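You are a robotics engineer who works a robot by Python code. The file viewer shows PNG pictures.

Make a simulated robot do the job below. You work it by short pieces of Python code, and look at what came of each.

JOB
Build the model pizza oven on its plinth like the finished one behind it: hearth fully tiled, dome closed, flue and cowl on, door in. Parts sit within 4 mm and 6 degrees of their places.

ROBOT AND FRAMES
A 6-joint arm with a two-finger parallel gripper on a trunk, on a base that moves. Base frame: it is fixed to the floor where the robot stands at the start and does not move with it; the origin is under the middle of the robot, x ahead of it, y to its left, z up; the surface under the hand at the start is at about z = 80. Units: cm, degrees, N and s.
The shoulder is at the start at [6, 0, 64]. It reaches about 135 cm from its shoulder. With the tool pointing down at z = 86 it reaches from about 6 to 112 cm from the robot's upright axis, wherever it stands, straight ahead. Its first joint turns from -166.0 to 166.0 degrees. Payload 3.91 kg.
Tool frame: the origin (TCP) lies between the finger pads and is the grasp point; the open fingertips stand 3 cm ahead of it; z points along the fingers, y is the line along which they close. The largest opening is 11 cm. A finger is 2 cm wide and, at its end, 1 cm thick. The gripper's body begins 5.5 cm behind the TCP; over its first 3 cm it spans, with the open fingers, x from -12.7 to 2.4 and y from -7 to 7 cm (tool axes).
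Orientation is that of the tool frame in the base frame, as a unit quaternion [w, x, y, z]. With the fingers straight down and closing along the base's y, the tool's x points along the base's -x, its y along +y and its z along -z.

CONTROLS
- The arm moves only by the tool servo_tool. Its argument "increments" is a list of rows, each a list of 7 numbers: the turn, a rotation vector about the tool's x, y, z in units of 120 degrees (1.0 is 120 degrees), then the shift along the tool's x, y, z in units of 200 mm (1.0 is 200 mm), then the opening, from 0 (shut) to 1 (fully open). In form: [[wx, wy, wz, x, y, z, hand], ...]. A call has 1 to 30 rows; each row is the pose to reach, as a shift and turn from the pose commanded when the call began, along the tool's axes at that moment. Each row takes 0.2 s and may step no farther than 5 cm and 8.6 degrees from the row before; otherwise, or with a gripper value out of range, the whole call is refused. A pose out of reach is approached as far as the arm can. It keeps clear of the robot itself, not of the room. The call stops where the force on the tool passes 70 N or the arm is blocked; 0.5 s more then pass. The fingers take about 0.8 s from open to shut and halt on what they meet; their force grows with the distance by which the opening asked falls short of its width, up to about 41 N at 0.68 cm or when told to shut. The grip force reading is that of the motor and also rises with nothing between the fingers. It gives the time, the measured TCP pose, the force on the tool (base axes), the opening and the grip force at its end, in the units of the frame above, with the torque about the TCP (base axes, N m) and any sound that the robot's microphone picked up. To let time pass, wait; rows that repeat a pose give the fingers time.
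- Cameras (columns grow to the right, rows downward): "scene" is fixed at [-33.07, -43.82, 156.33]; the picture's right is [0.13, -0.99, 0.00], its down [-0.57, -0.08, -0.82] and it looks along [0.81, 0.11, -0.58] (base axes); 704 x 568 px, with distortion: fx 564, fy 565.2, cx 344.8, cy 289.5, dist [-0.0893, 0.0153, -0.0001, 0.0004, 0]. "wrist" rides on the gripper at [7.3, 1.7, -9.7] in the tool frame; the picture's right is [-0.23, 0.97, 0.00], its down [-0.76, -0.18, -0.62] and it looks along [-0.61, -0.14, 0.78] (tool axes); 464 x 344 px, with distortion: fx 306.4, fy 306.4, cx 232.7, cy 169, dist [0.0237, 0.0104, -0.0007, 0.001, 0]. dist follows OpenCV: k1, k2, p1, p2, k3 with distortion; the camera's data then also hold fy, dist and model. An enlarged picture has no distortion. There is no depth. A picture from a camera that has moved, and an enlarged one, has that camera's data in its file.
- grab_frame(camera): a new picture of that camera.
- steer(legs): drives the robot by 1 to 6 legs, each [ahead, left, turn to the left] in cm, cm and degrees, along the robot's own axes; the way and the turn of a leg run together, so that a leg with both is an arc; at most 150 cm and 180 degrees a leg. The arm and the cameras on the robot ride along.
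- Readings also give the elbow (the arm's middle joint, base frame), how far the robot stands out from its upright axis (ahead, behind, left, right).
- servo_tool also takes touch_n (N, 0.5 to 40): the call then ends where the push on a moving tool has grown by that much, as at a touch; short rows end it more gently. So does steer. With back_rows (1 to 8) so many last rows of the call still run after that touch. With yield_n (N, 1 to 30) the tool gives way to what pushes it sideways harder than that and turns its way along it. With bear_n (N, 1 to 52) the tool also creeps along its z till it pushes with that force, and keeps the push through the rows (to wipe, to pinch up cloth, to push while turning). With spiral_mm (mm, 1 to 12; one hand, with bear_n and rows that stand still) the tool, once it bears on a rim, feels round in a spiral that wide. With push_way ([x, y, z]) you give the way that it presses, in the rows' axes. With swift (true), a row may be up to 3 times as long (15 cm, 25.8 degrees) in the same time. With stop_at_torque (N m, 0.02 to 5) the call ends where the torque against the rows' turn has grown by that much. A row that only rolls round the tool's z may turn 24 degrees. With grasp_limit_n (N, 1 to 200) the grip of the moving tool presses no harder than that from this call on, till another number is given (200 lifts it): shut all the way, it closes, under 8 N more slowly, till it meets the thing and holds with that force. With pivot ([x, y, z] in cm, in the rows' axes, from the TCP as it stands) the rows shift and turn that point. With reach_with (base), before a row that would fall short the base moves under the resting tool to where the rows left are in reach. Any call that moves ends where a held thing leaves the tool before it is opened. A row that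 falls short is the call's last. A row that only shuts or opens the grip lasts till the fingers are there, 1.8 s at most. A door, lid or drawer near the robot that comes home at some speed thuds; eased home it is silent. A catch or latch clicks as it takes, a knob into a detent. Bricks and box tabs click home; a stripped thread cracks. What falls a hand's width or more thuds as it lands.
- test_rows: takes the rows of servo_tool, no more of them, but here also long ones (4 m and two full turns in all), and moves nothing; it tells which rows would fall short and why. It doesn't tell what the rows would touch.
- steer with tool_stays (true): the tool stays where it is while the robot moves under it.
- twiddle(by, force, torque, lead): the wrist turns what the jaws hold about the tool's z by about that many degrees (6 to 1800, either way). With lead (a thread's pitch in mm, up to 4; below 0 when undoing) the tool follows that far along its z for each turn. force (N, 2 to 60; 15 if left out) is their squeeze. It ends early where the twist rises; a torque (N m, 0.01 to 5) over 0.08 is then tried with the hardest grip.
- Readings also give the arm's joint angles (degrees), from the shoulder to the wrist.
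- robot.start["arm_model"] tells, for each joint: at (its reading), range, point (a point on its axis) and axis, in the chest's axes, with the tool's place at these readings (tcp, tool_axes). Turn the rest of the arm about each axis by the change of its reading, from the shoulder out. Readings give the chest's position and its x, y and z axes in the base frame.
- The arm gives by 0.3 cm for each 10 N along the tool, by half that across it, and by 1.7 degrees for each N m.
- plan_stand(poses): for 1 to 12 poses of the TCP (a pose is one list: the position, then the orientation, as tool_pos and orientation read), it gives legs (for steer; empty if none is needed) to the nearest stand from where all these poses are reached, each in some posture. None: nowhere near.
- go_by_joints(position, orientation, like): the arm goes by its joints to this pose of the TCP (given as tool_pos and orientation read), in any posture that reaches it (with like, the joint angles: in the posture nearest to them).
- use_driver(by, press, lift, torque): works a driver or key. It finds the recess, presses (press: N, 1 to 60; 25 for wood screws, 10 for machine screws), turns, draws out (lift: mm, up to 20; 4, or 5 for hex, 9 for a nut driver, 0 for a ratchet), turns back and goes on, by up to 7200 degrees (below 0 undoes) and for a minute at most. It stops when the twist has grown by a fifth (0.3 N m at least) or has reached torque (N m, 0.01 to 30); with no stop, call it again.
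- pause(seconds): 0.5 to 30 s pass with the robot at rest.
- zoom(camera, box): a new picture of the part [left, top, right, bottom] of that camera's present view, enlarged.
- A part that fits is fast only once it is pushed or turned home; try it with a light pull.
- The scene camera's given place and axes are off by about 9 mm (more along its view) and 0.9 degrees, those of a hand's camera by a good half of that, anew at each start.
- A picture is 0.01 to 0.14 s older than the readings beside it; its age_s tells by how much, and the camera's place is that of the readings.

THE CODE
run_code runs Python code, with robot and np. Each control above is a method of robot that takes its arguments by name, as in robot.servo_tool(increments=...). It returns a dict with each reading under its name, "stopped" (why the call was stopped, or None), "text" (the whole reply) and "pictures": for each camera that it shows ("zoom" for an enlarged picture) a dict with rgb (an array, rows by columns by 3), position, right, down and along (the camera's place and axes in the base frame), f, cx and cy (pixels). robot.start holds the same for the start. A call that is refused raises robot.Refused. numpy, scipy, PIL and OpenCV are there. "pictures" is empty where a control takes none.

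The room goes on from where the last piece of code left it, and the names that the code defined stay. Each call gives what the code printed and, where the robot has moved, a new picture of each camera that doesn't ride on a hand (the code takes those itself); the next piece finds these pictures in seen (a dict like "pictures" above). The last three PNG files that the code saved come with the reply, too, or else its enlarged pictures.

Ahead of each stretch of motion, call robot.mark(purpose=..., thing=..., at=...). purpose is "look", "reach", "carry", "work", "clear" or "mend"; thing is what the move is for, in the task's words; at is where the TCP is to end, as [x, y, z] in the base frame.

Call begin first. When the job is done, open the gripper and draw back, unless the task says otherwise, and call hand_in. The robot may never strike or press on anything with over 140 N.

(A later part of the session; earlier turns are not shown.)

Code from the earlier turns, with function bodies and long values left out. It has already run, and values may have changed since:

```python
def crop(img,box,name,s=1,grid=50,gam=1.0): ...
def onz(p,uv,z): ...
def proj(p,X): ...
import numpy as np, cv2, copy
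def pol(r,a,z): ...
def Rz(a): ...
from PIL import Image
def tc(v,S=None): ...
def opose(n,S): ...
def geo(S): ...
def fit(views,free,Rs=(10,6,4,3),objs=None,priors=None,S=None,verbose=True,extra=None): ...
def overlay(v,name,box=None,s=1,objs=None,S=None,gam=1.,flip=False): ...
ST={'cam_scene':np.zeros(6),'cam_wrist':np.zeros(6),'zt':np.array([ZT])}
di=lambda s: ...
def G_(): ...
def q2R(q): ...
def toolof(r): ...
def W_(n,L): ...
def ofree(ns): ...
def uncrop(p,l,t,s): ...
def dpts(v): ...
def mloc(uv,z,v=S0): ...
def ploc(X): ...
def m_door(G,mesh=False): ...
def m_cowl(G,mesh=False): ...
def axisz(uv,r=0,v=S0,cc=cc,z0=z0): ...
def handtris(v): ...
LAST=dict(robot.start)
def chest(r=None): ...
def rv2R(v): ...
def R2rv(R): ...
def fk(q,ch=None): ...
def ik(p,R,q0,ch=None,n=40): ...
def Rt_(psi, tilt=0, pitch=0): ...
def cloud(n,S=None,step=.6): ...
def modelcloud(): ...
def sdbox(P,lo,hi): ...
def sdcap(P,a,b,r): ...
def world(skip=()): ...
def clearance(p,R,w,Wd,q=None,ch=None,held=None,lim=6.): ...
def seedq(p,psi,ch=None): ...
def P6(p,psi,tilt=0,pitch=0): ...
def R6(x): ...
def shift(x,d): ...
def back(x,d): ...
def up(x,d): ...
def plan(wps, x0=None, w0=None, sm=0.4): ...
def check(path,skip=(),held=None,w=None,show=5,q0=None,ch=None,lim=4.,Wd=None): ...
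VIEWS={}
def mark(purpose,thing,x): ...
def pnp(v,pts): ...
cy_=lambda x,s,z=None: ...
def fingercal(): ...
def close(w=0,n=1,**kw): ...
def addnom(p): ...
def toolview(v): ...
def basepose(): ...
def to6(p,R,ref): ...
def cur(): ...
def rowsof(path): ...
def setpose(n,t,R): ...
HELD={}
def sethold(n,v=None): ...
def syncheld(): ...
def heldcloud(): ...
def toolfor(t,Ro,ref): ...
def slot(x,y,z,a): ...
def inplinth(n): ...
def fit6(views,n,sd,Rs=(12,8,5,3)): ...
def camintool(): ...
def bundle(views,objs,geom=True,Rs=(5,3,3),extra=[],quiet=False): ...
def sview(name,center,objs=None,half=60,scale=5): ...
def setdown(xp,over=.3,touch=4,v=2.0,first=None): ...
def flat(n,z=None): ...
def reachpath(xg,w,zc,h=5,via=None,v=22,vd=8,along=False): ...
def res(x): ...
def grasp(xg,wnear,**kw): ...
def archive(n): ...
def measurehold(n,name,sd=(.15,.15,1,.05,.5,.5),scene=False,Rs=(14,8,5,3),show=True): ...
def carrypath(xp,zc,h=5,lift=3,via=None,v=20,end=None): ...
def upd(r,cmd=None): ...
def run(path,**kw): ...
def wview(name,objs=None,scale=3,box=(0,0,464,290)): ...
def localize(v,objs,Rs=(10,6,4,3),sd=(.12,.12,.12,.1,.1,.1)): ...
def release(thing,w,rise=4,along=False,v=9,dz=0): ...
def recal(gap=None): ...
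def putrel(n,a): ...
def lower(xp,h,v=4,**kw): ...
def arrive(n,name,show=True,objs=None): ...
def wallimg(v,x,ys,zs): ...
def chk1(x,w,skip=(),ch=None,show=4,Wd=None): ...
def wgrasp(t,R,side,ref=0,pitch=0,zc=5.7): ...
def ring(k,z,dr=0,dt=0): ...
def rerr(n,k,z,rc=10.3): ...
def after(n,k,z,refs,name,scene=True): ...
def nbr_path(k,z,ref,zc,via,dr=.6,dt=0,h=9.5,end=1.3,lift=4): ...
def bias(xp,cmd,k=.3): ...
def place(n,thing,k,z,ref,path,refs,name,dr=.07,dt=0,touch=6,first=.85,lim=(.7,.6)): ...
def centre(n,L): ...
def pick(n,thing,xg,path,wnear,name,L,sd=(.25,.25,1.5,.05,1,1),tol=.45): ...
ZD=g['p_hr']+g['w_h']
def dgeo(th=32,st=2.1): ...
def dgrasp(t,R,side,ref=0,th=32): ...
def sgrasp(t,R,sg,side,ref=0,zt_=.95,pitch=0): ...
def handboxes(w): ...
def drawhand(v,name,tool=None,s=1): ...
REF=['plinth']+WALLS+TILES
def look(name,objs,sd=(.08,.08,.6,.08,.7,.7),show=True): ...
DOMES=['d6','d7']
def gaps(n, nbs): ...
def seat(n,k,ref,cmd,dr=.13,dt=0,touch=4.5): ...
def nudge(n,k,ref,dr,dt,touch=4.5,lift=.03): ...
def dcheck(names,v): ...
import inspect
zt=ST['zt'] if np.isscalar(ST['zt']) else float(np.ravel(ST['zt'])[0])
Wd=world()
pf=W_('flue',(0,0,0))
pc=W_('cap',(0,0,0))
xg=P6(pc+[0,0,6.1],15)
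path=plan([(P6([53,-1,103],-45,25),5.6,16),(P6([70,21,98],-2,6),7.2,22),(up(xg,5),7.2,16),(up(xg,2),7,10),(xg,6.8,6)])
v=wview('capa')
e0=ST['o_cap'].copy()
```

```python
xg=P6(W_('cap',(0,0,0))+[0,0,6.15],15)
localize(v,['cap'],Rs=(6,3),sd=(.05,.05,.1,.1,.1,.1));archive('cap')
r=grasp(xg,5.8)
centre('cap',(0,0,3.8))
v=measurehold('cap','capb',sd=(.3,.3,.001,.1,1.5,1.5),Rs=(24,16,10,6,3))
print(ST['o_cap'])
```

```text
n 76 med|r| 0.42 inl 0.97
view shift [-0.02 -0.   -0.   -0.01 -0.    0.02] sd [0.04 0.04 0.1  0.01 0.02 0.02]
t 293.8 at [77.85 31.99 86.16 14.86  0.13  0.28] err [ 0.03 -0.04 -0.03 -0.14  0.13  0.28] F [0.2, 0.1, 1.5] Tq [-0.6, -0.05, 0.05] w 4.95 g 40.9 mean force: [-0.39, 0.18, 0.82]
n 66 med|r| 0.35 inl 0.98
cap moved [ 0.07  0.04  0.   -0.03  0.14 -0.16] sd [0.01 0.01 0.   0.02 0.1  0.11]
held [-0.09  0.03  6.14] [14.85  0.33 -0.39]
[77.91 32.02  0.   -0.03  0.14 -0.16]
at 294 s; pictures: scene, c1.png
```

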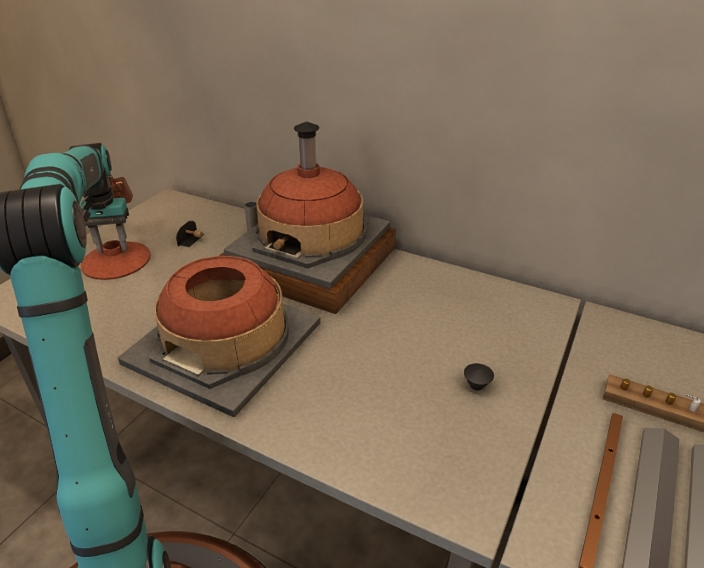

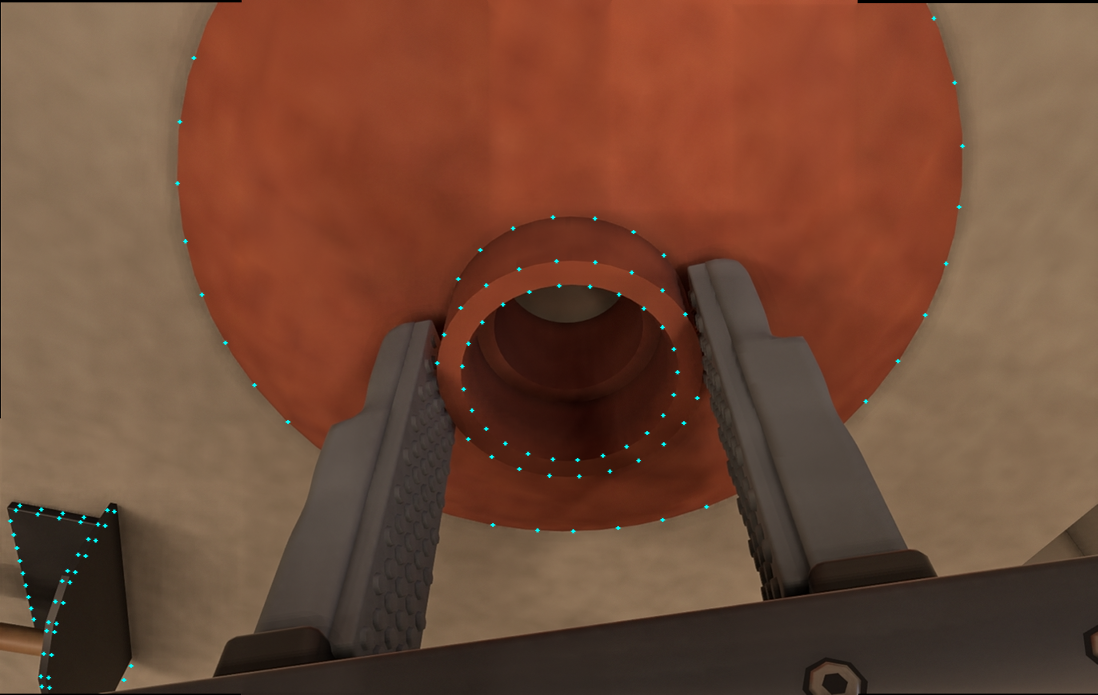

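```python
g=geo(ST)
LP=np.array([ploc(W_(n,pol(g['d_lb'],a,g['d_h']))) for n in DOMES for a in np.radians([-24,-12,0,12,24])])
from scipy.optimize import minimize
res=minimize(lambda c:-np.min(np.hypot(*(LP[:,:2]-c).T)),[0,0],method='Nelder-Mead');cc=res.x;print(cc,-res.fun)
A=np.c_[2*LP[:,:2],np.ones(len(LP))];s_=np.linalg.lstsq(A,(LP[:,:2]**2).sum(1),rcond=None)[0];print(s_[:2],np.sqrt(s_[2]+s_[0]**2+s_[1]**2))
CC=(cc+s_[:2])/2;ZC=ZD+g['d_h']
def roundtool(n,p,psi):
    # tool pose that sets the held round part upright with its origin at p (base frame), the hand's yaw near psi
    t,R=opose(n,ST);y0=np.degrees(np.arctan2(R[1,0],R[0,0]))+psi-cur()[3]
    return toolfor(np.array(p),Rz(np.radians(y0)),psi)
def pl(x,y,z): return W_('plinth',(x,y,z))
xp=roundtool('cap',pl(*CC,ZC),15);x0=cur();print(xp)
path=plan([(up(x0,4),0,9),(P6([75.5,28.5,100],15),0,18),(P6([68,17.5,105],15),0,20),(P6(xp[:3]+[3,4.3,4.5],*xp[3:]),0,16),(up(xp,3),0,10),(up(xp,1.3),0,6)]);print(len(path))
check(path,skip=('cap',),held=heldcloud(),w=4.95,show=8)
```

```text
[-0.07  0.06] 8.839223411440909
[-0.01  0.06] 8.91007968886451
[ 51.21  -5.79 100.92  15.     0.22   0.46]
23
rows 23 ikerr 0.01 jmargin [140.  70.  39. 164.  27. 150.] | held/d5 0.95@22, held/d6 0.96@22, held/d1 0.96@22, held/d2 0.97@22, held/d7 0.97@22, held/d4 0.97@22, held/d3 1.01@22, f+/table 3.54@0
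at 294 s; pictures: none, as the robot has not moved
```

```python
mark('carry','dome cap',xp);r=run(path);cmd=path[-1]
v=look('capc',REF+DOMES,sd=(.15,.15,.001,.1,1.5,1.5));print(inplinth('cap'),CC,ZC)
sv=sview('s',W_('plinth',(0,0,15)),half=65,scale=6);overlay(sv,'c2',None,1.2)
```

```text
t 299.4 at [ 51.2   -5.98 102.23  14.91   0.27   0.29] err [-0.01 -0.18  0.01 -0.09  0.05 -0.17] F [0.7, -0.5, -8.4] Tq [0.01, 0.04, 0.01] w 4.95 g 40.8
n 56 med|r| 0.32 inl 0.88
view shift [-0.02 -0.04 -0.    0.03 -0.04  0.05] sd [0.09 0.1  0.11 0.05 0.04 0.02]
n 69 med|r| 0.31 inl 0.99
cap moved [ 0.   -0.   -0.    0.02 -0.01 -0.08] sd [0.01 0.01 0.   0.02 0.1  0.11]
held [-0.09  0.03  6.13] [14.86  0.32 -0.47]
[ 0.09 -0.14 16.12 20.78 -0.03 -0.3 ] [-0.04  0.06] 14.735986333435331
at 299 s; pictures: scene, c1.png, c2.png
```

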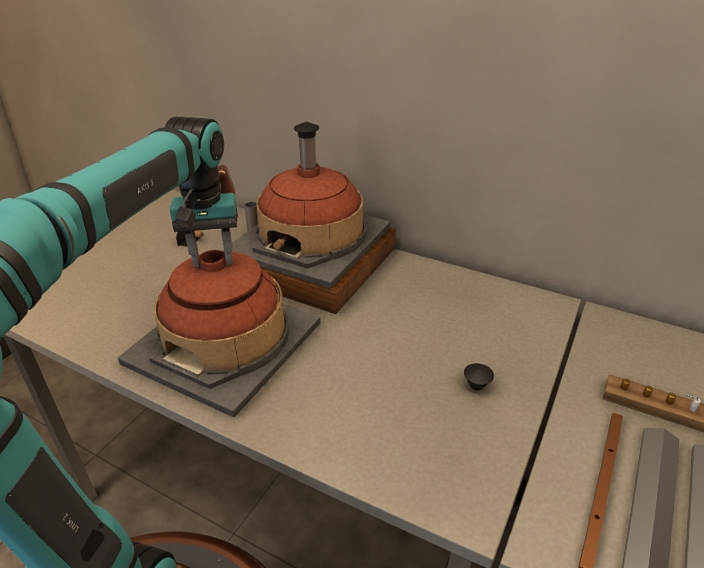

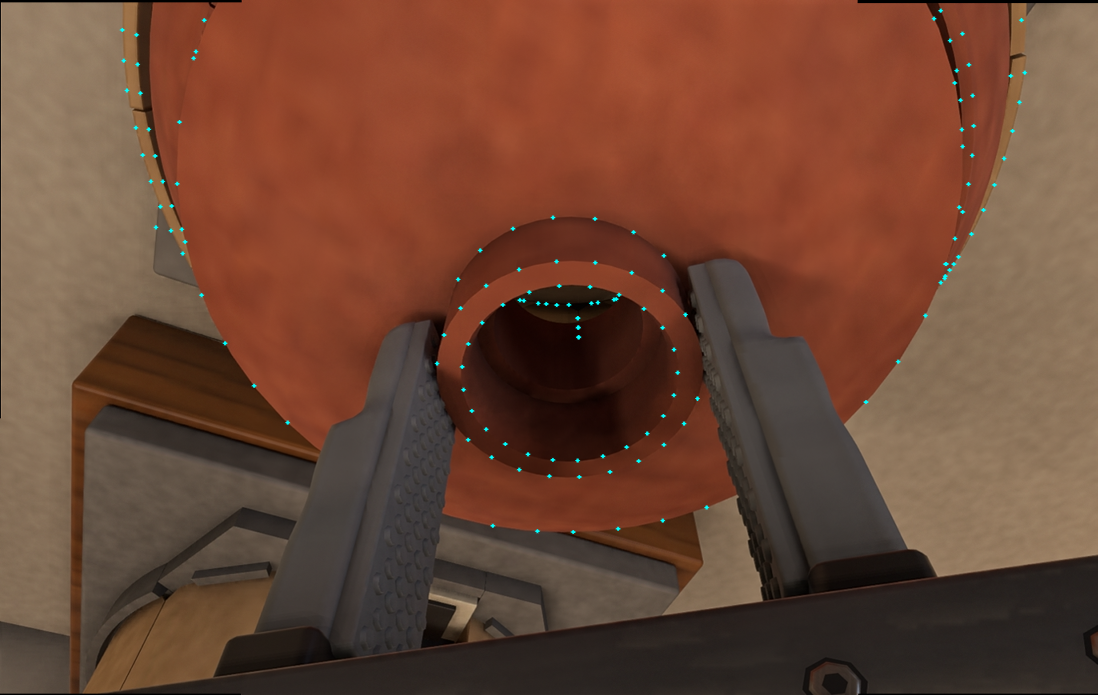

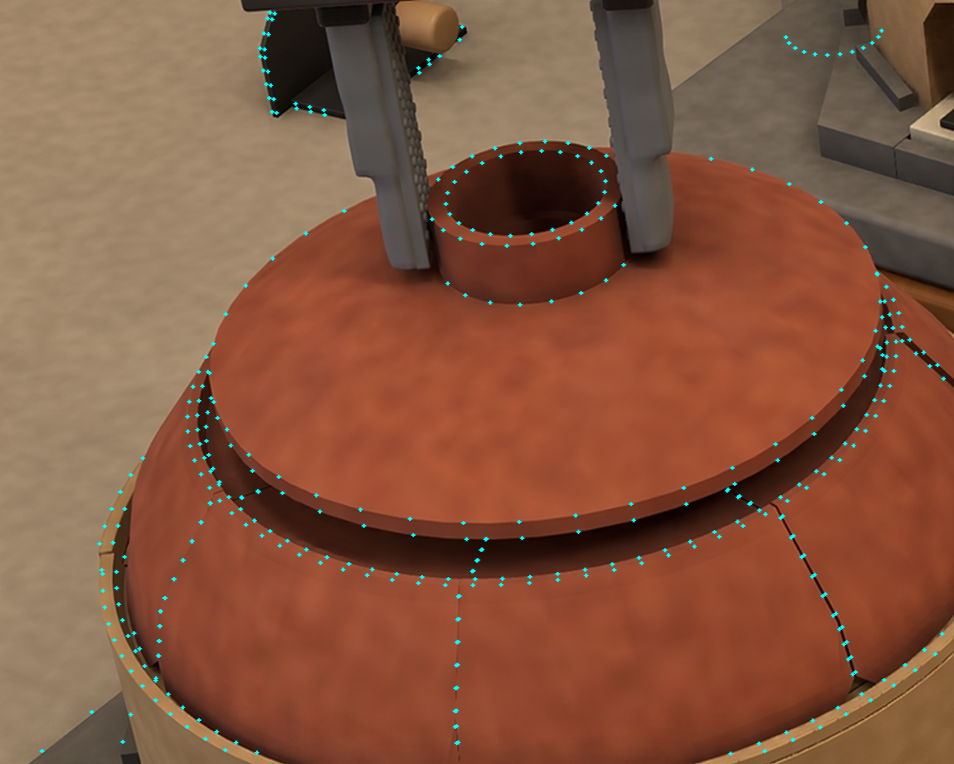

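```python
xp=bias(roundtool('cap',pl(*CC,ZC),15),cmd,.35)
r=run(plan([(up(xp,.75),0,2.2),(xp,0,1.8),(up(xp,-.4),0,1.8)],sm=.2),touch_n=6)
v=look('capd',REF+DOMES,sd=(.15,.15,.001,.1,1.5,1.5));print(inplinth('cap'),CC,ZC)
sv=sview('s',W_('plinth',(0,0,15)),half=65,scale=6);overlay(sv,'c2',None,1.2)
```

```text
STOPPED stopped in row 6: the force on the tool changed by as much as was asked; the commanded pos
t 301.4 at [ 51.09  -5.88 100.92  14.91   0.15   0.75] err [-0.14 -0.01  0.42 -0.06 -0.06  0.29] F [-0.5, 0.9, -6.0] Tq [-0.16, -0.01, -0.06] w 4.95 g 40.7
n 150 med|r| 0.44 inl 0.95
view shift [ 0.05 -0.09 -0.02  0.09  0.04 -0.02] sd [0.07 0.1  0.1  0.04 0.03 0.02]
n 71 med|r| 0.31 inl 1.0
cap moved [ 0.01  0.   -0.    0.01  0.06 -0.21] sd [0.01 0.01 0.   0.01 0.1  0.11]
held [-0.11  0.03  6.12] [14.85  0.37 -0.68]
[-0.05  0.02 14.76 20.76  0.09 -0.08] [-0.04  0.06] 14.735986333435331
at 302 s; pictures: scene, c1.png, c2.png
```

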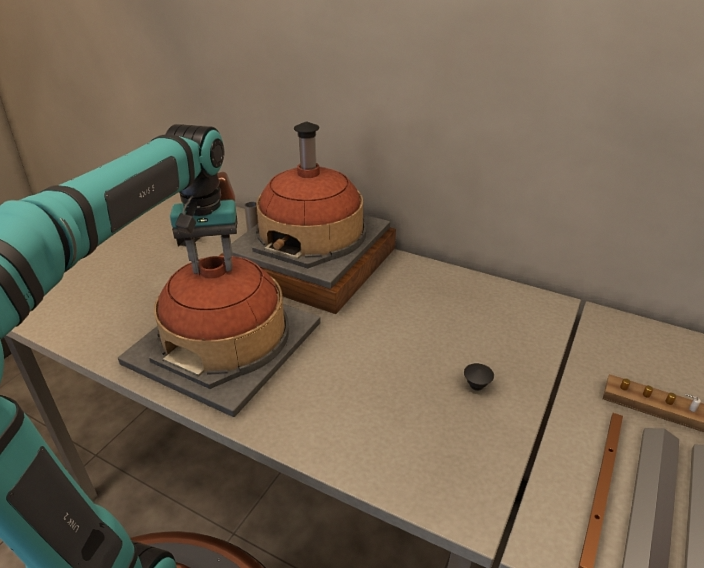

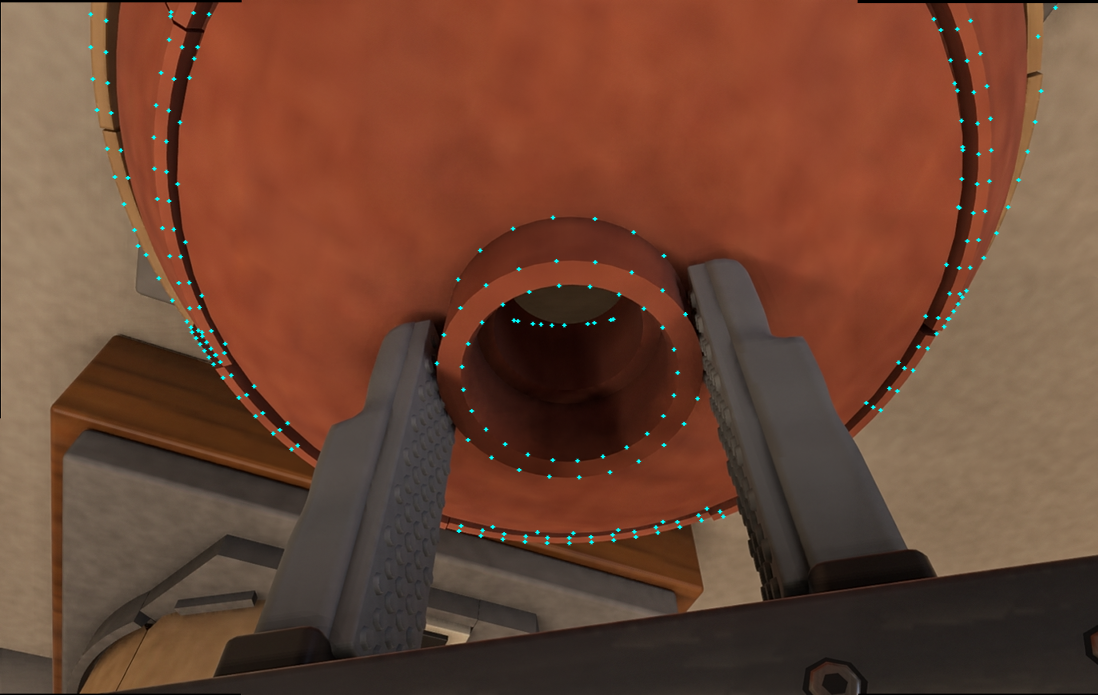

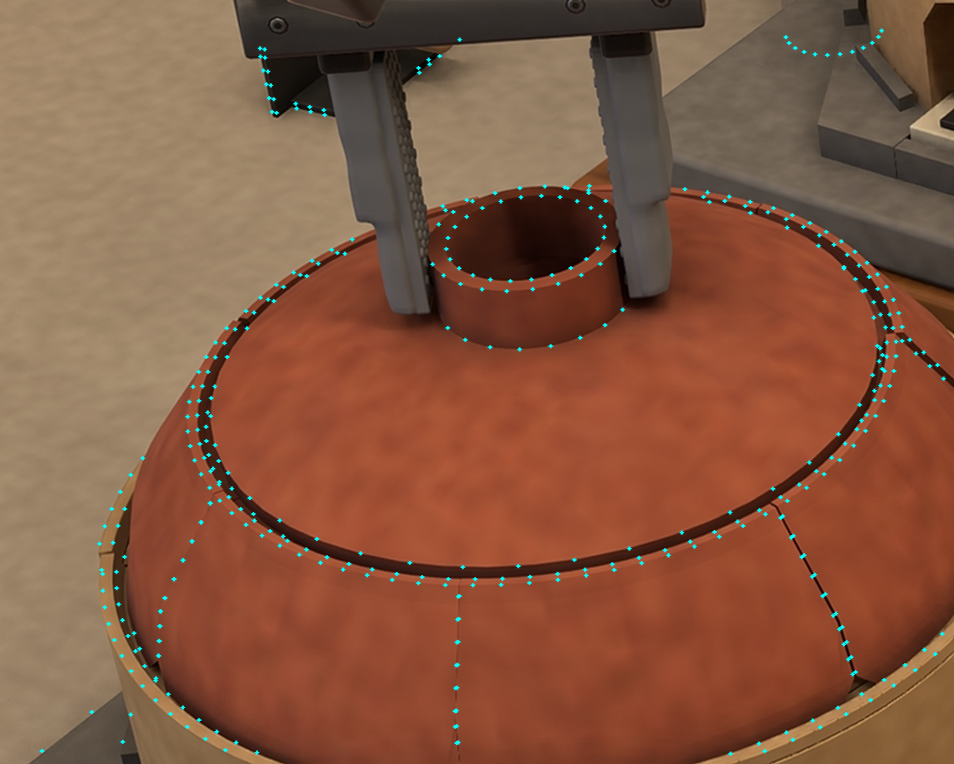

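```python
release('dome cap',6.6,3.5)
flat('cap',ZC);HELD.clear();v=wview('cape');localize(v,REF+DOMES)
sv=sview('s',W_('plinth',(0,0,15)),half=65,scale=6)
ST['o_cap']=np.r_[ST['o_cap'][:4],0,0]
fit([v,sv],[('o_cap',None)],Rs=(6,4,3),objs=['cap'],priors={'o_cap':(ST['o_cap'].copy(),np.array([.15,.15,.001,.15,.7,.7]))});print(inplinth('cap'));flat('cap',ZC)
overlay(v,'c1',[0,0,1400,900],.8)
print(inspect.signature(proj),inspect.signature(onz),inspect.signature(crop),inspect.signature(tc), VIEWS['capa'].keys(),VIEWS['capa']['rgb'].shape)
va=VIEWS['capa'];im=va['rgb'][250:680,480:900].astype(float);im=np.clip((im/255)**.6*300,0,255).astype(np.uint8);Image.fromarray(im).resize((1050,1075),Image.LANCZOS).save('c2.png')
```

```text
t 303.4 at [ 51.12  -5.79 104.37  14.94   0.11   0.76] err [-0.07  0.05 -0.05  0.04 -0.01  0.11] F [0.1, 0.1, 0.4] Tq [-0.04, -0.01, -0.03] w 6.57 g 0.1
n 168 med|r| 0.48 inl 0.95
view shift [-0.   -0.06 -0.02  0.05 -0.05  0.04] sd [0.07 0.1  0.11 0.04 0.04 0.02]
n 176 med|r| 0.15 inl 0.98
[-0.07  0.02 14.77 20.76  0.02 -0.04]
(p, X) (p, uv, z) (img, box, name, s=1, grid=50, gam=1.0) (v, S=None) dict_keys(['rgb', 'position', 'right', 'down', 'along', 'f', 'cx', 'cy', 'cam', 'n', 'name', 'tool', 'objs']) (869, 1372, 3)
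at 303 s; pictures: scene, c1.png, c2.png
```

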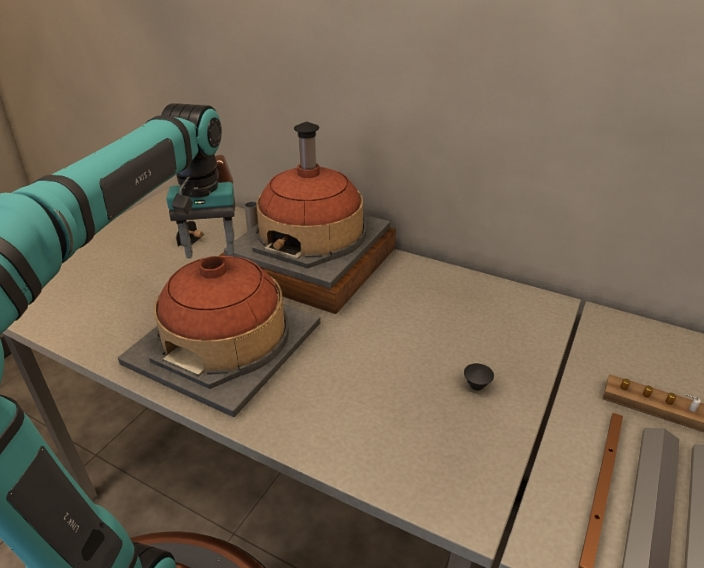

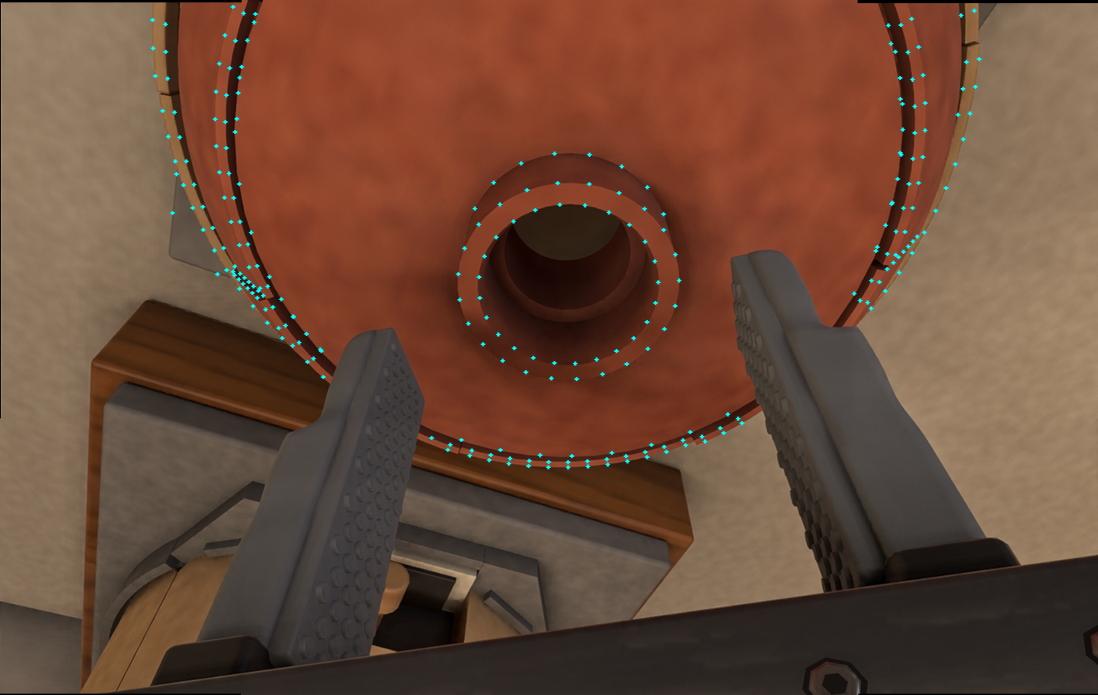

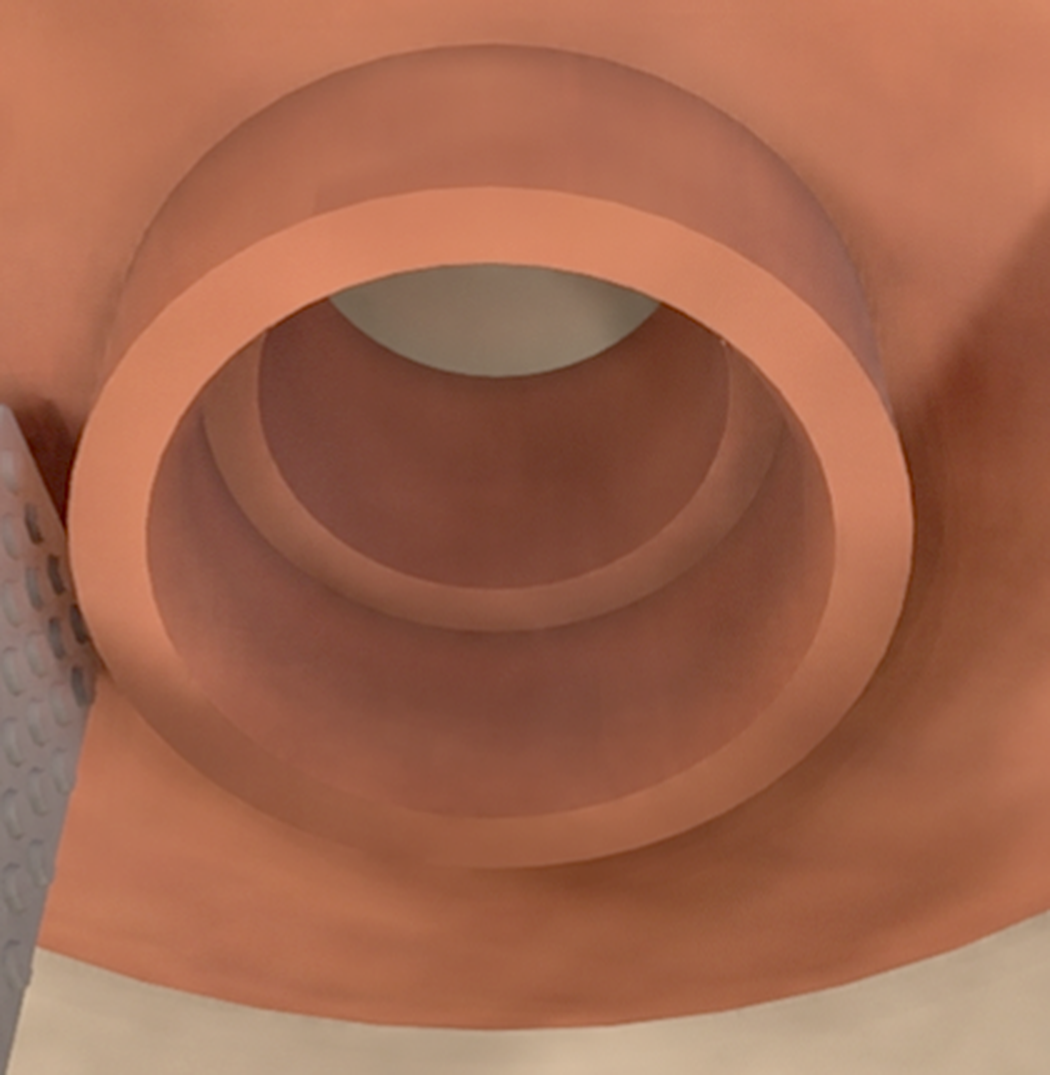

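```python
p=tc(va);c0=W_('cap0',(0,0,0))
for pts in ([(205,430),(250,530),(340,597),(495,631),(640,595),(740,520),(785,430)],[(258,370),(290,490),(380,565),(495,588),(610,560),(700,470),(728,380)]):
    uv=np.array(pts)/2.5+[480,250]-.3;best=[]
    for z in np.arange(1.5,4,.05):
        rr=np.array([np.hypot(*(onz(p,u,zt+z)[:2]-c0[:2])) for u in uv]);best.append((rr.std(),z,rr.mean()))
    print(np.round(min(best),2))
# refine the flue from all views in which it is seen
sf=sview('flue_s',W_('flue',(0,0,6)),half=40,scale=6);overlay(sf,'c1',None,1.6)
print([ (nm) for nm,vv in VIEWS.items() if 'flue' in vv['objs']][:40])
```

```text
[0.02 2.8  1.94]
[0.02 2.8  1.54]
['V1', 'M0', 'V3', 'V5', 'V6', 'V7', 'V8', 'V9', 'V10', 'V11', 'V12', 'V13', 'V14', 'V15', 'V16', 'V17', 'V18', 'V19', 'w1a', 'w1b', 'w1c', 'w1d', 'w1e', 'w3a', 'w3b', 'w3c', 'w3d', 'w3e', 'w2a', 'w2b', 'w2c', 'w2d', 'w2f', 'w2e', 'w4a', 'w4b', 'w4c', 'w4d', 'w4e', 'w5h']
at 303 s; pictures: c1.png
```

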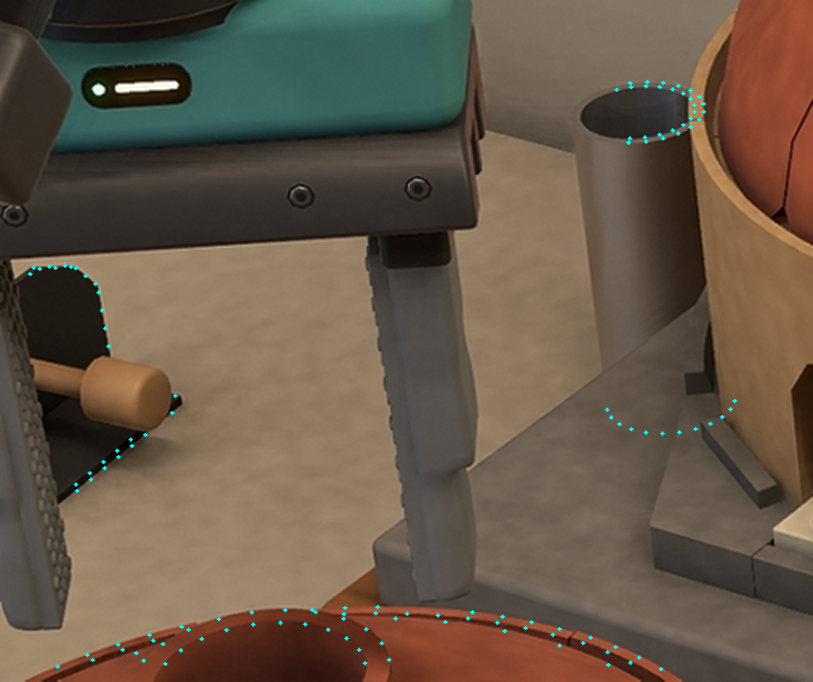

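```python
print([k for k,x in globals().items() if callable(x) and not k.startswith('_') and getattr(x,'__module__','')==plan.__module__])
n='flue';pf=W_('flue',(0,0,0));xg=P6(pf+[0,0,8.1],62,0,21);xa=back(xg,6);x0=cur();print(xg,xa)
path=plan([(P6([57,-3.5,105.5],20,0,3),6.4,16),(P6([82,5.5,103],50,0,16),6.0,24),(up(xa,1.0),6.0,16),(back(xg,2.5),5.8,10),(xg,5.6,6)]);print(len(path))
check(path,show=10)
```

```text
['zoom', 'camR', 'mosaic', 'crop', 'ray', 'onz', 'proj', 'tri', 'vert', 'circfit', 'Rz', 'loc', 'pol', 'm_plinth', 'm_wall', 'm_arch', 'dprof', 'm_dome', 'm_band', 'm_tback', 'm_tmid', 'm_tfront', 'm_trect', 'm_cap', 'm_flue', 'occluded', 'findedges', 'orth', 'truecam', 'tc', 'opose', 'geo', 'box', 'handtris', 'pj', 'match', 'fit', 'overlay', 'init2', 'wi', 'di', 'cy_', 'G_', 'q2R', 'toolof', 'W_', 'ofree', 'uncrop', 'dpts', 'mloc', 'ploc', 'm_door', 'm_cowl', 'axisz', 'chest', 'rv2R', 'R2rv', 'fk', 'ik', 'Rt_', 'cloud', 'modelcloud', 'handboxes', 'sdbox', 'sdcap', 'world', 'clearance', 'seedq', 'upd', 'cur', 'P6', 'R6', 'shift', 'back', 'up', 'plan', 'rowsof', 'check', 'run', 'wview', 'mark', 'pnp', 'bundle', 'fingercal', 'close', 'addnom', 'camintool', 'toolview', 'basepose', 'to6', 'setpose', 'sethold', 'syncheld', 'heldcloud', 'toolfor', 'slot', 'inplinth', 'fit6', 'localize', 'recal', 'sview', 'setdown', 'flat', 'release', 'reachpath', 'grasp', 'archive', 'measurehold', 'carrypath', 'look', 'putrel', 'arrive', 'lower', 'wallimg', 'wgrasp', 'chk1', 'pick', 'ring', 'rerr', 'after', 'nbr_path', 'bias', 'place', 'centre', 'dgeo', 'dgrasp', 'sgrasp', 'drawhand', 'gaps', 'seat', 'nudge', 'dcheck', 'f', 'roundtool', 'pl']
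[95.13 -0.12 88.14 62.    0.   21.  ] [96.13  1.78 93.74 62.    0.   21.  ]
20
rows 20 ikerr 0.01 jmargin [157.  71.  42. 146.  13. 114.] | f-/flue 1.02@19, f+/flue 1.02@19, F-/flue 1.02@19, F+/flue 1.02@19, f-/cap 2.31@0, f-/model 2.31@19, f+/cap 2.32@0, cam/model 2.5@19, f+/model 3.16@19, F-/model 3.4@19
at 303 s; pictures: none, as the robot has not moved
```

```python
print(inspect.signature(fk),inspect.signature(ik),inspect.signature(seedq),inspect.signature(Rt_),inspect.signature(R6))
q=np.array(LAST['joint angles'],float);print(q,LAST['elbow'],LAST['chest position'])
o=fk(q) if len(inspect.signature(fk).parameters)==1 else fk(q,chest(LAST)) if len(inspect.signature(chest).parameters)>=1 else None
print(o)
```

```text
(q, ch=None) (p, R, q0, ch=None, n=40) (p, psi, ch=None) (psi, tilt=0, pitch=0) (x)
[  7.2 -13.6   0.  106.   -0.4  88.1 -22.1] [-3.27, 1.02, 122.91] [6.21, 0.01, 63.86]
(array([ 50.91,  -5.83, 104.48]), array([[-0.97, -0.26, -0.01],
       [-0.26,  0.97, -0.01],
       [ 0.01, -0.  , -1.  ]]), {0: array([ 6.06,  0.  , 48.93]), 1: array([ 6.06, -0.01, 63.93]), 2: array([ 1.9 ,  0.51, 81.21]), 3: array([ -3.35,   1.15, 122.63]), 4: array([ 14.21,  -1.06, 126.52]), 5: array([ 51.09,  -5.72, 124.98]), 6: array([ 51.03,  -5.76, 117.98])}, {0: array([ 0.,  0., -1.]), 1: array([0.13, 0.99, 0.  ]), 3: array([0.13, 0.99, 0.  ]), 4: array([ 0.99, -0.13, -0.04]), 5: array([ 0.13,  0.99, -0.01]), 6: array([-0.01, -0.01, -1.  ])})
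at 303 s; pictures: none, as the robot has not moved
```

```python
def links(x,q0=None):
    q0=np.array(LAST['joint angles'],float) if q0 is None else q0
    o=ik(x[:3],R6(x),q0,n=100);q=o[0] if isinstance(o,tuple) else o
    P=fk(q)[2];return q,P
qq=None
for x in path[::4].tolist()+[path[-1].tolist()]:
    qq,P=links(np.array(x[:6]),qq);print(qq.round(0),P[2].round(0),P[3].round(0),P[5].round(0))
E=world()['edge'];print(E.min(0),E.max(0),E[np.argsort(np.abs(E[:,1]))[:3]])
```

```text
[  7. -13.   0. 105.  -0.  88. -22.] [ 2.  0. 81.] [ -2.   1. 123.] [ 52.  -5. 125.]
[ -1.   2.   0.  91.  -4.  94. -29.] [ 7. -0. 82.] [ 13.   0. 123.] [ 67.   1. 125.]
[ -7.  21.   0.  70. -11. 101. -44.] [12.  1. 81.] [ 31.   3. 118.] [ 85.   9. 122.]
[ -6.  32.   0.  58. -16. 102. -55.] [16.  1. 79.] [ 41.   3. 112.] [ 96.   9. 116.]
[ -4.  36.   0.  59. -18.  97. -58.] [16.  1. 78.] [ 44.   3. 109.] [ 99.   7. 110.]
[ -4.  35.   0.  62. -18.  94. -57.] [16.  1. 78.] [ 44.   3. 110.] [ 99.   6. 107.]
[  -6.74 -101.5    77.04] [54.48 60.3  80.04] [[31.83  0.44 80.04]
 [31.83  0.44 77.04]
 [31.48 -0.49 80.04]]
at 303 s; pictures: none, as the robot has not moved
```

```python
mark('reach','flue',xg);r=run(path)
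v=wview('fluea');e0=ST['o_flue'].copy()
fit([v],[('o_flue',[0,1])],Rs=(24,16,10,6,3),objs=['flue']);print(e0,ST['o_flue'],cur()-xg)
overlay(v,'c2',[0,0,1400,900],.8)
```

```text
t 308.0 at [95.13 -0.1  88.06 62.    0.05 21.1 ] err [ 0.01  0.02 -0.07 -0.    0.05  0.1 ] F [0.6, 0.2, -0.5] Tq [0.03, 0.02, -0.02] w 5.59 g 0.1
n 15 med|r| 0.94 inl 0.8
[95.13 -0.12  0.    0.  ] [95.22 -0.14  0.    0.  ] [ 0.01  0.02 -0.07 -0.    0.05  0.1 ]
at 308 s; pictures: scene, c2.png
```

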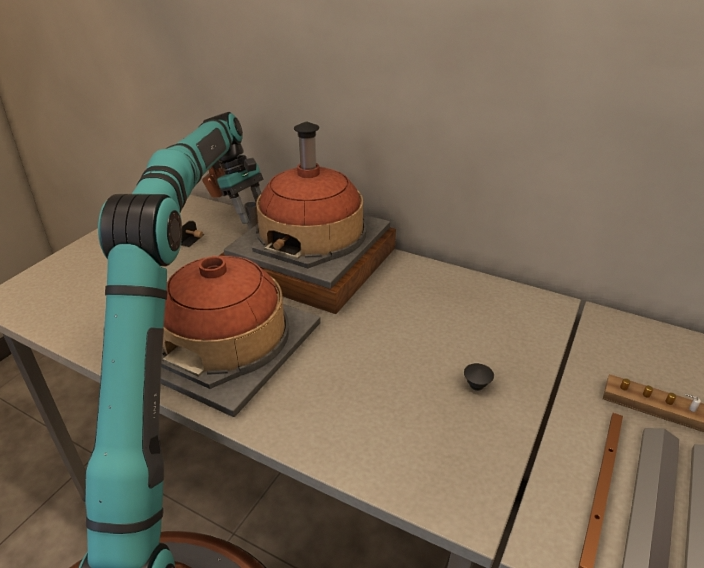

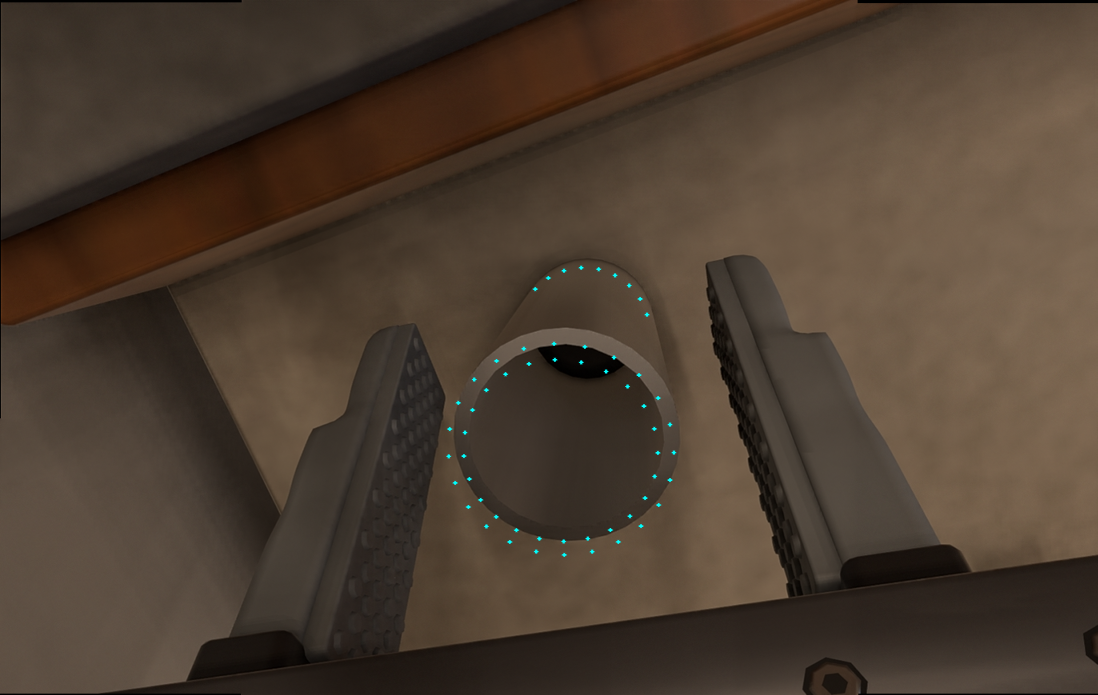

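```python
p=tc(v)
top=np.array([onz(p,np.array(u)/.8,zt+9.03) for u in [(566,328),(568,541),(454,436),(680,437),(490,354),(645,356)]])
A=np.c_[2*top[:,:2],np.ones(len(top))];s_=np.linalg.lstsq(A,(top[:,:2]**2).sum(1),rcond=None)[0];print(s_[:2],np.sqrt(s_[2]+s_[0]**2+s_[1]**2))
ST['o_flue'][:2]=s_[:2]
fit([v],[('o_flue',[0,1])],Rs=(5,4,3),objs=['flue']);print(ST['o_flue'])
overlay(v,'c2',[450,250,1000,750],2)
im=v['rgb'][250:750,450:1000].astype(float);im=np.clip((im/255)**.7*420,0,255).astype(np.uint8);Image.fromarray(im).resize((1100,1000),Image.LANCZOS).save('c1.png')
```

```text
[94.98 -0.26] 1.8007436051102412
n 52 med|r| 0.76 inl 0.9
[94.99 -0.27  0.    0.  ]
at 308 s; pictures: c2.png, c1.png
```

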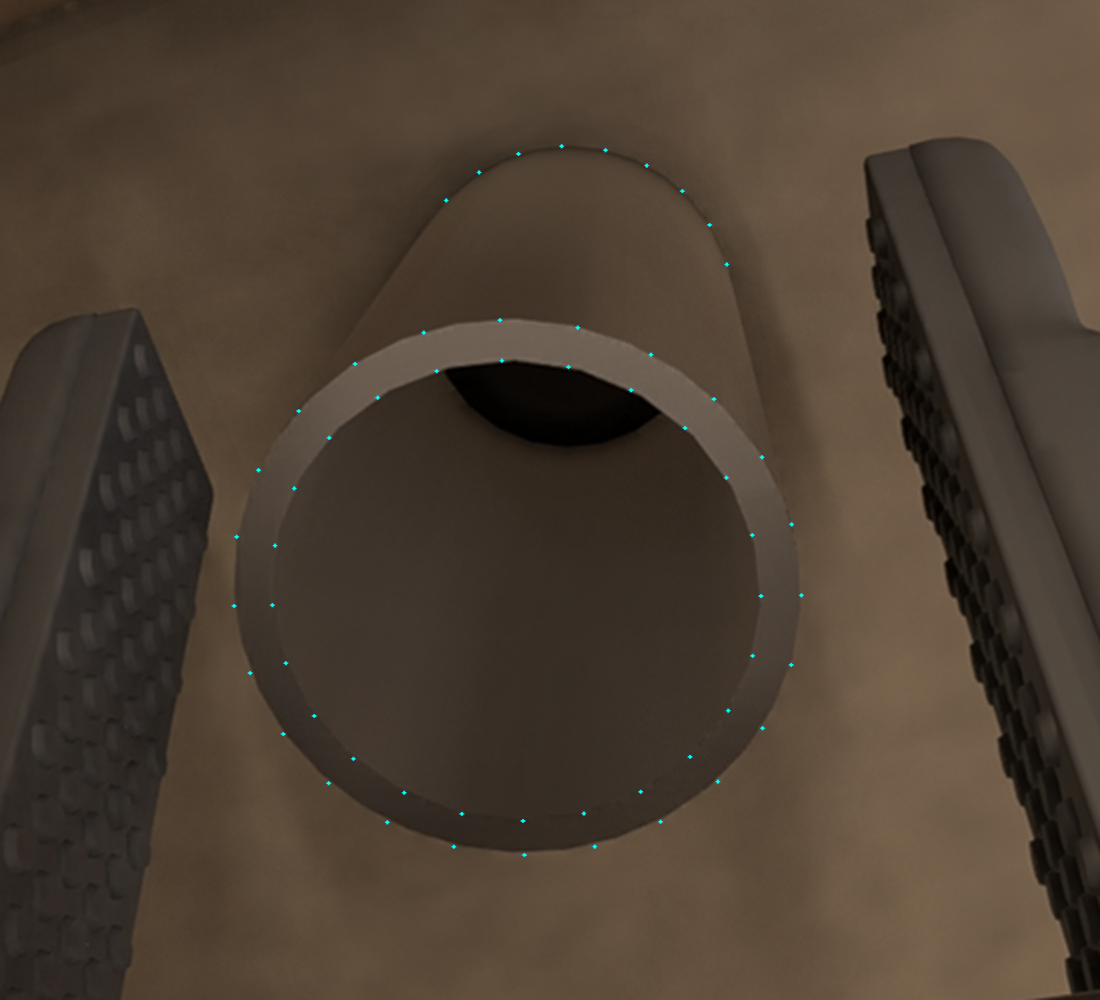

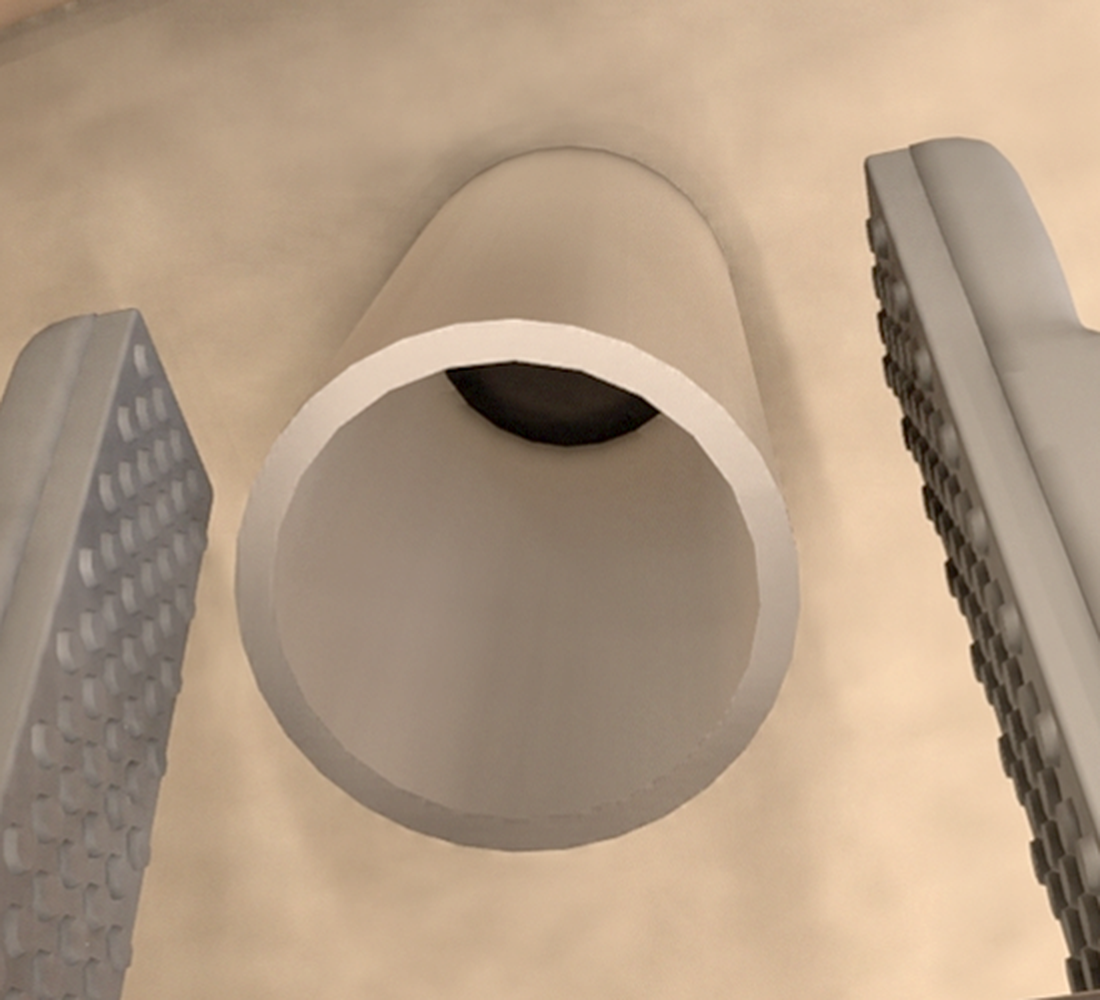

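```python
ST['g_f_h']=np.array([9.0]) if isinstance(ST['g_f_h'],np.ndarray) else 9.0
fit([v],[('o_flue',[0,1])],Rs=(5,4,3),objs=['flue']);localize(v,['flue'],Rs=(4,3),sd=(.05,.05,.1,.1,.1,.1));archive('flue')
xg=P6(W_('flue',(0,0,0))+[0,0,8.05],62,0,21)
r=grasp(xg,4.4)
centre('flue',(0,0,7))
v=measurehold('flue','flueb',sd=(.2,.2,.001,.1,1.0,1.0),Rs=(8,6,4,3),show=False)
print(ST['o_flue']);overlay(v,'c1',[450,250,1000,750],2)
```

```text
n 52 med|r| 0.34 inl 0.96
n 52 med|r| 0.25 inl 0.96
view shift [-0.   -0.    0.   -0.   -0.    0.01] sd [0.05 0.05 0.1  0.01 0.01 0.03]
t 309.3 at [95.   -0.13 88.1  62.04 -0.12 20.95] err [-0.    0.13  0.01  0.04 -0.12 -0.05] F [0.3, -1.3, 2.1] Tq [-0.11, -0.04, 0.01] w 3.46 g 41.0 mean force: [0.33, -0.57, 0.42]
n 46 med|r| 0.24 inl 0.98
flue moved [-0.03  0.04  0.   -0.03  0.09  0.29] sd [0.06 0.06 0.   0.03 0.37 0.37]
held [-2.8   0.03  7.59] [60.39 18.44 -9.99]
[94.91 -0.2   0.   -0.03  0.09  0.29]
at 309 s; pictures: scene, c1.png
```

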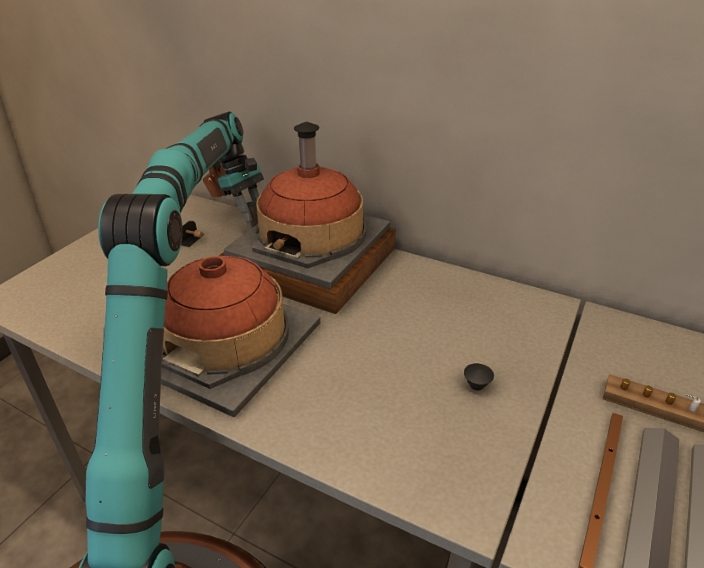

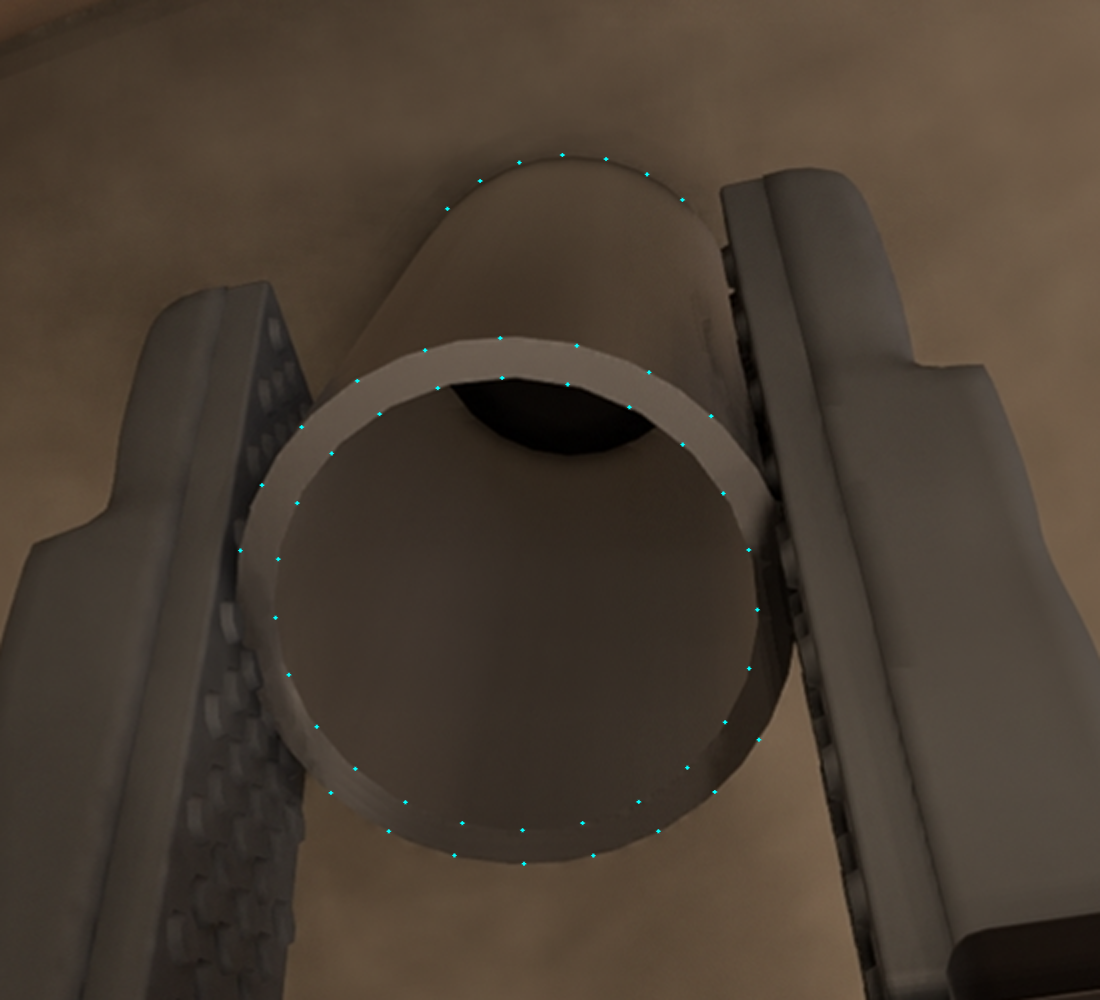

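```python
ZF=ZC+2.8;pcap=W_('cap',(0,0,2.8))
xp=roundtool('flue',pcap,58);x0=cur();print(xp)
path=plan([(up(x0,3.5),0,9),(P6([93,3.5,98],62,0,21),0,16),(P6([80,5,107],61,0,21),0,22),(P6(xp[:3]+[7,3,6.2],*xp[3:]),0,20),(up(xp,4.8),0,10),(up(xp,2.7),0,6)]);print(len(path))
check(path,skip=('flue',),held=heldcloud(),w=3.5,show=8)
```

```text
[ 51.26  -5.73 105.66  58.     0.18  20.89]
22
rows 22 ikerr 0.01 jmargin [156.  74.  47. 146.  10. 113.] | held/cap 0.91@21, f-/model 2.36@0, cam/model 2.69@0, held/model 2.82@0, f+/model 2.94@0, F-/model 3.66@0
at 309 s; pictures: none, as the robot has not moved
```

```python
mark('carry','flue',xp);r=run(path);cmd=path[-1]
v=look('fluec',REF+DOMES+['cap'],sd=(.1,.1,.001,.1,1.0,1.0),show=False);print(inplinth('flue'),inplinth('cap'),ZF)
overlay(v,'c1',[300,100,1150,750],1.3)
sv=sview('s',W_('plinth',(0,0,23)),half=45,scale=6);overlay(sv,'c2',None,1.6)
```

```text
t 314.1 at [ 51.16  -5.75 108.32  58.06   0.28  20.89] err [-0.11 -0.02 -0.05  0.06  0.1  -0.  ] F [-0.1, 1.3, -0.5] Tq [0.04, 0.0, 0.01] w 3.43 g 40.6
n 392 med|r| 0.45 inl 0.9
view shift [-0.03 -0.19 -0.    0.   -0.01  0.01] sd [0.06 0.07 0.06 0.03 0.03 0.01]
n 46 med|r| 0.29 inl 0.98
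flue moved [-0.01  0.02  0.   -0.    0.11  0.07] sd [0.05 0.04 0.   0.03 0.27 0.3 ]
held [-2.82  0.05  7.59] [60.37 18.55 -9.93]
[-0.09 -0.02 20.2  16.74  0.06 -0.21] [-0.07  0.02 14.74 20.76  0.    0.  ] 17.535986333435332
at 314 s; pictures: scene, c1.png, c2.png
```

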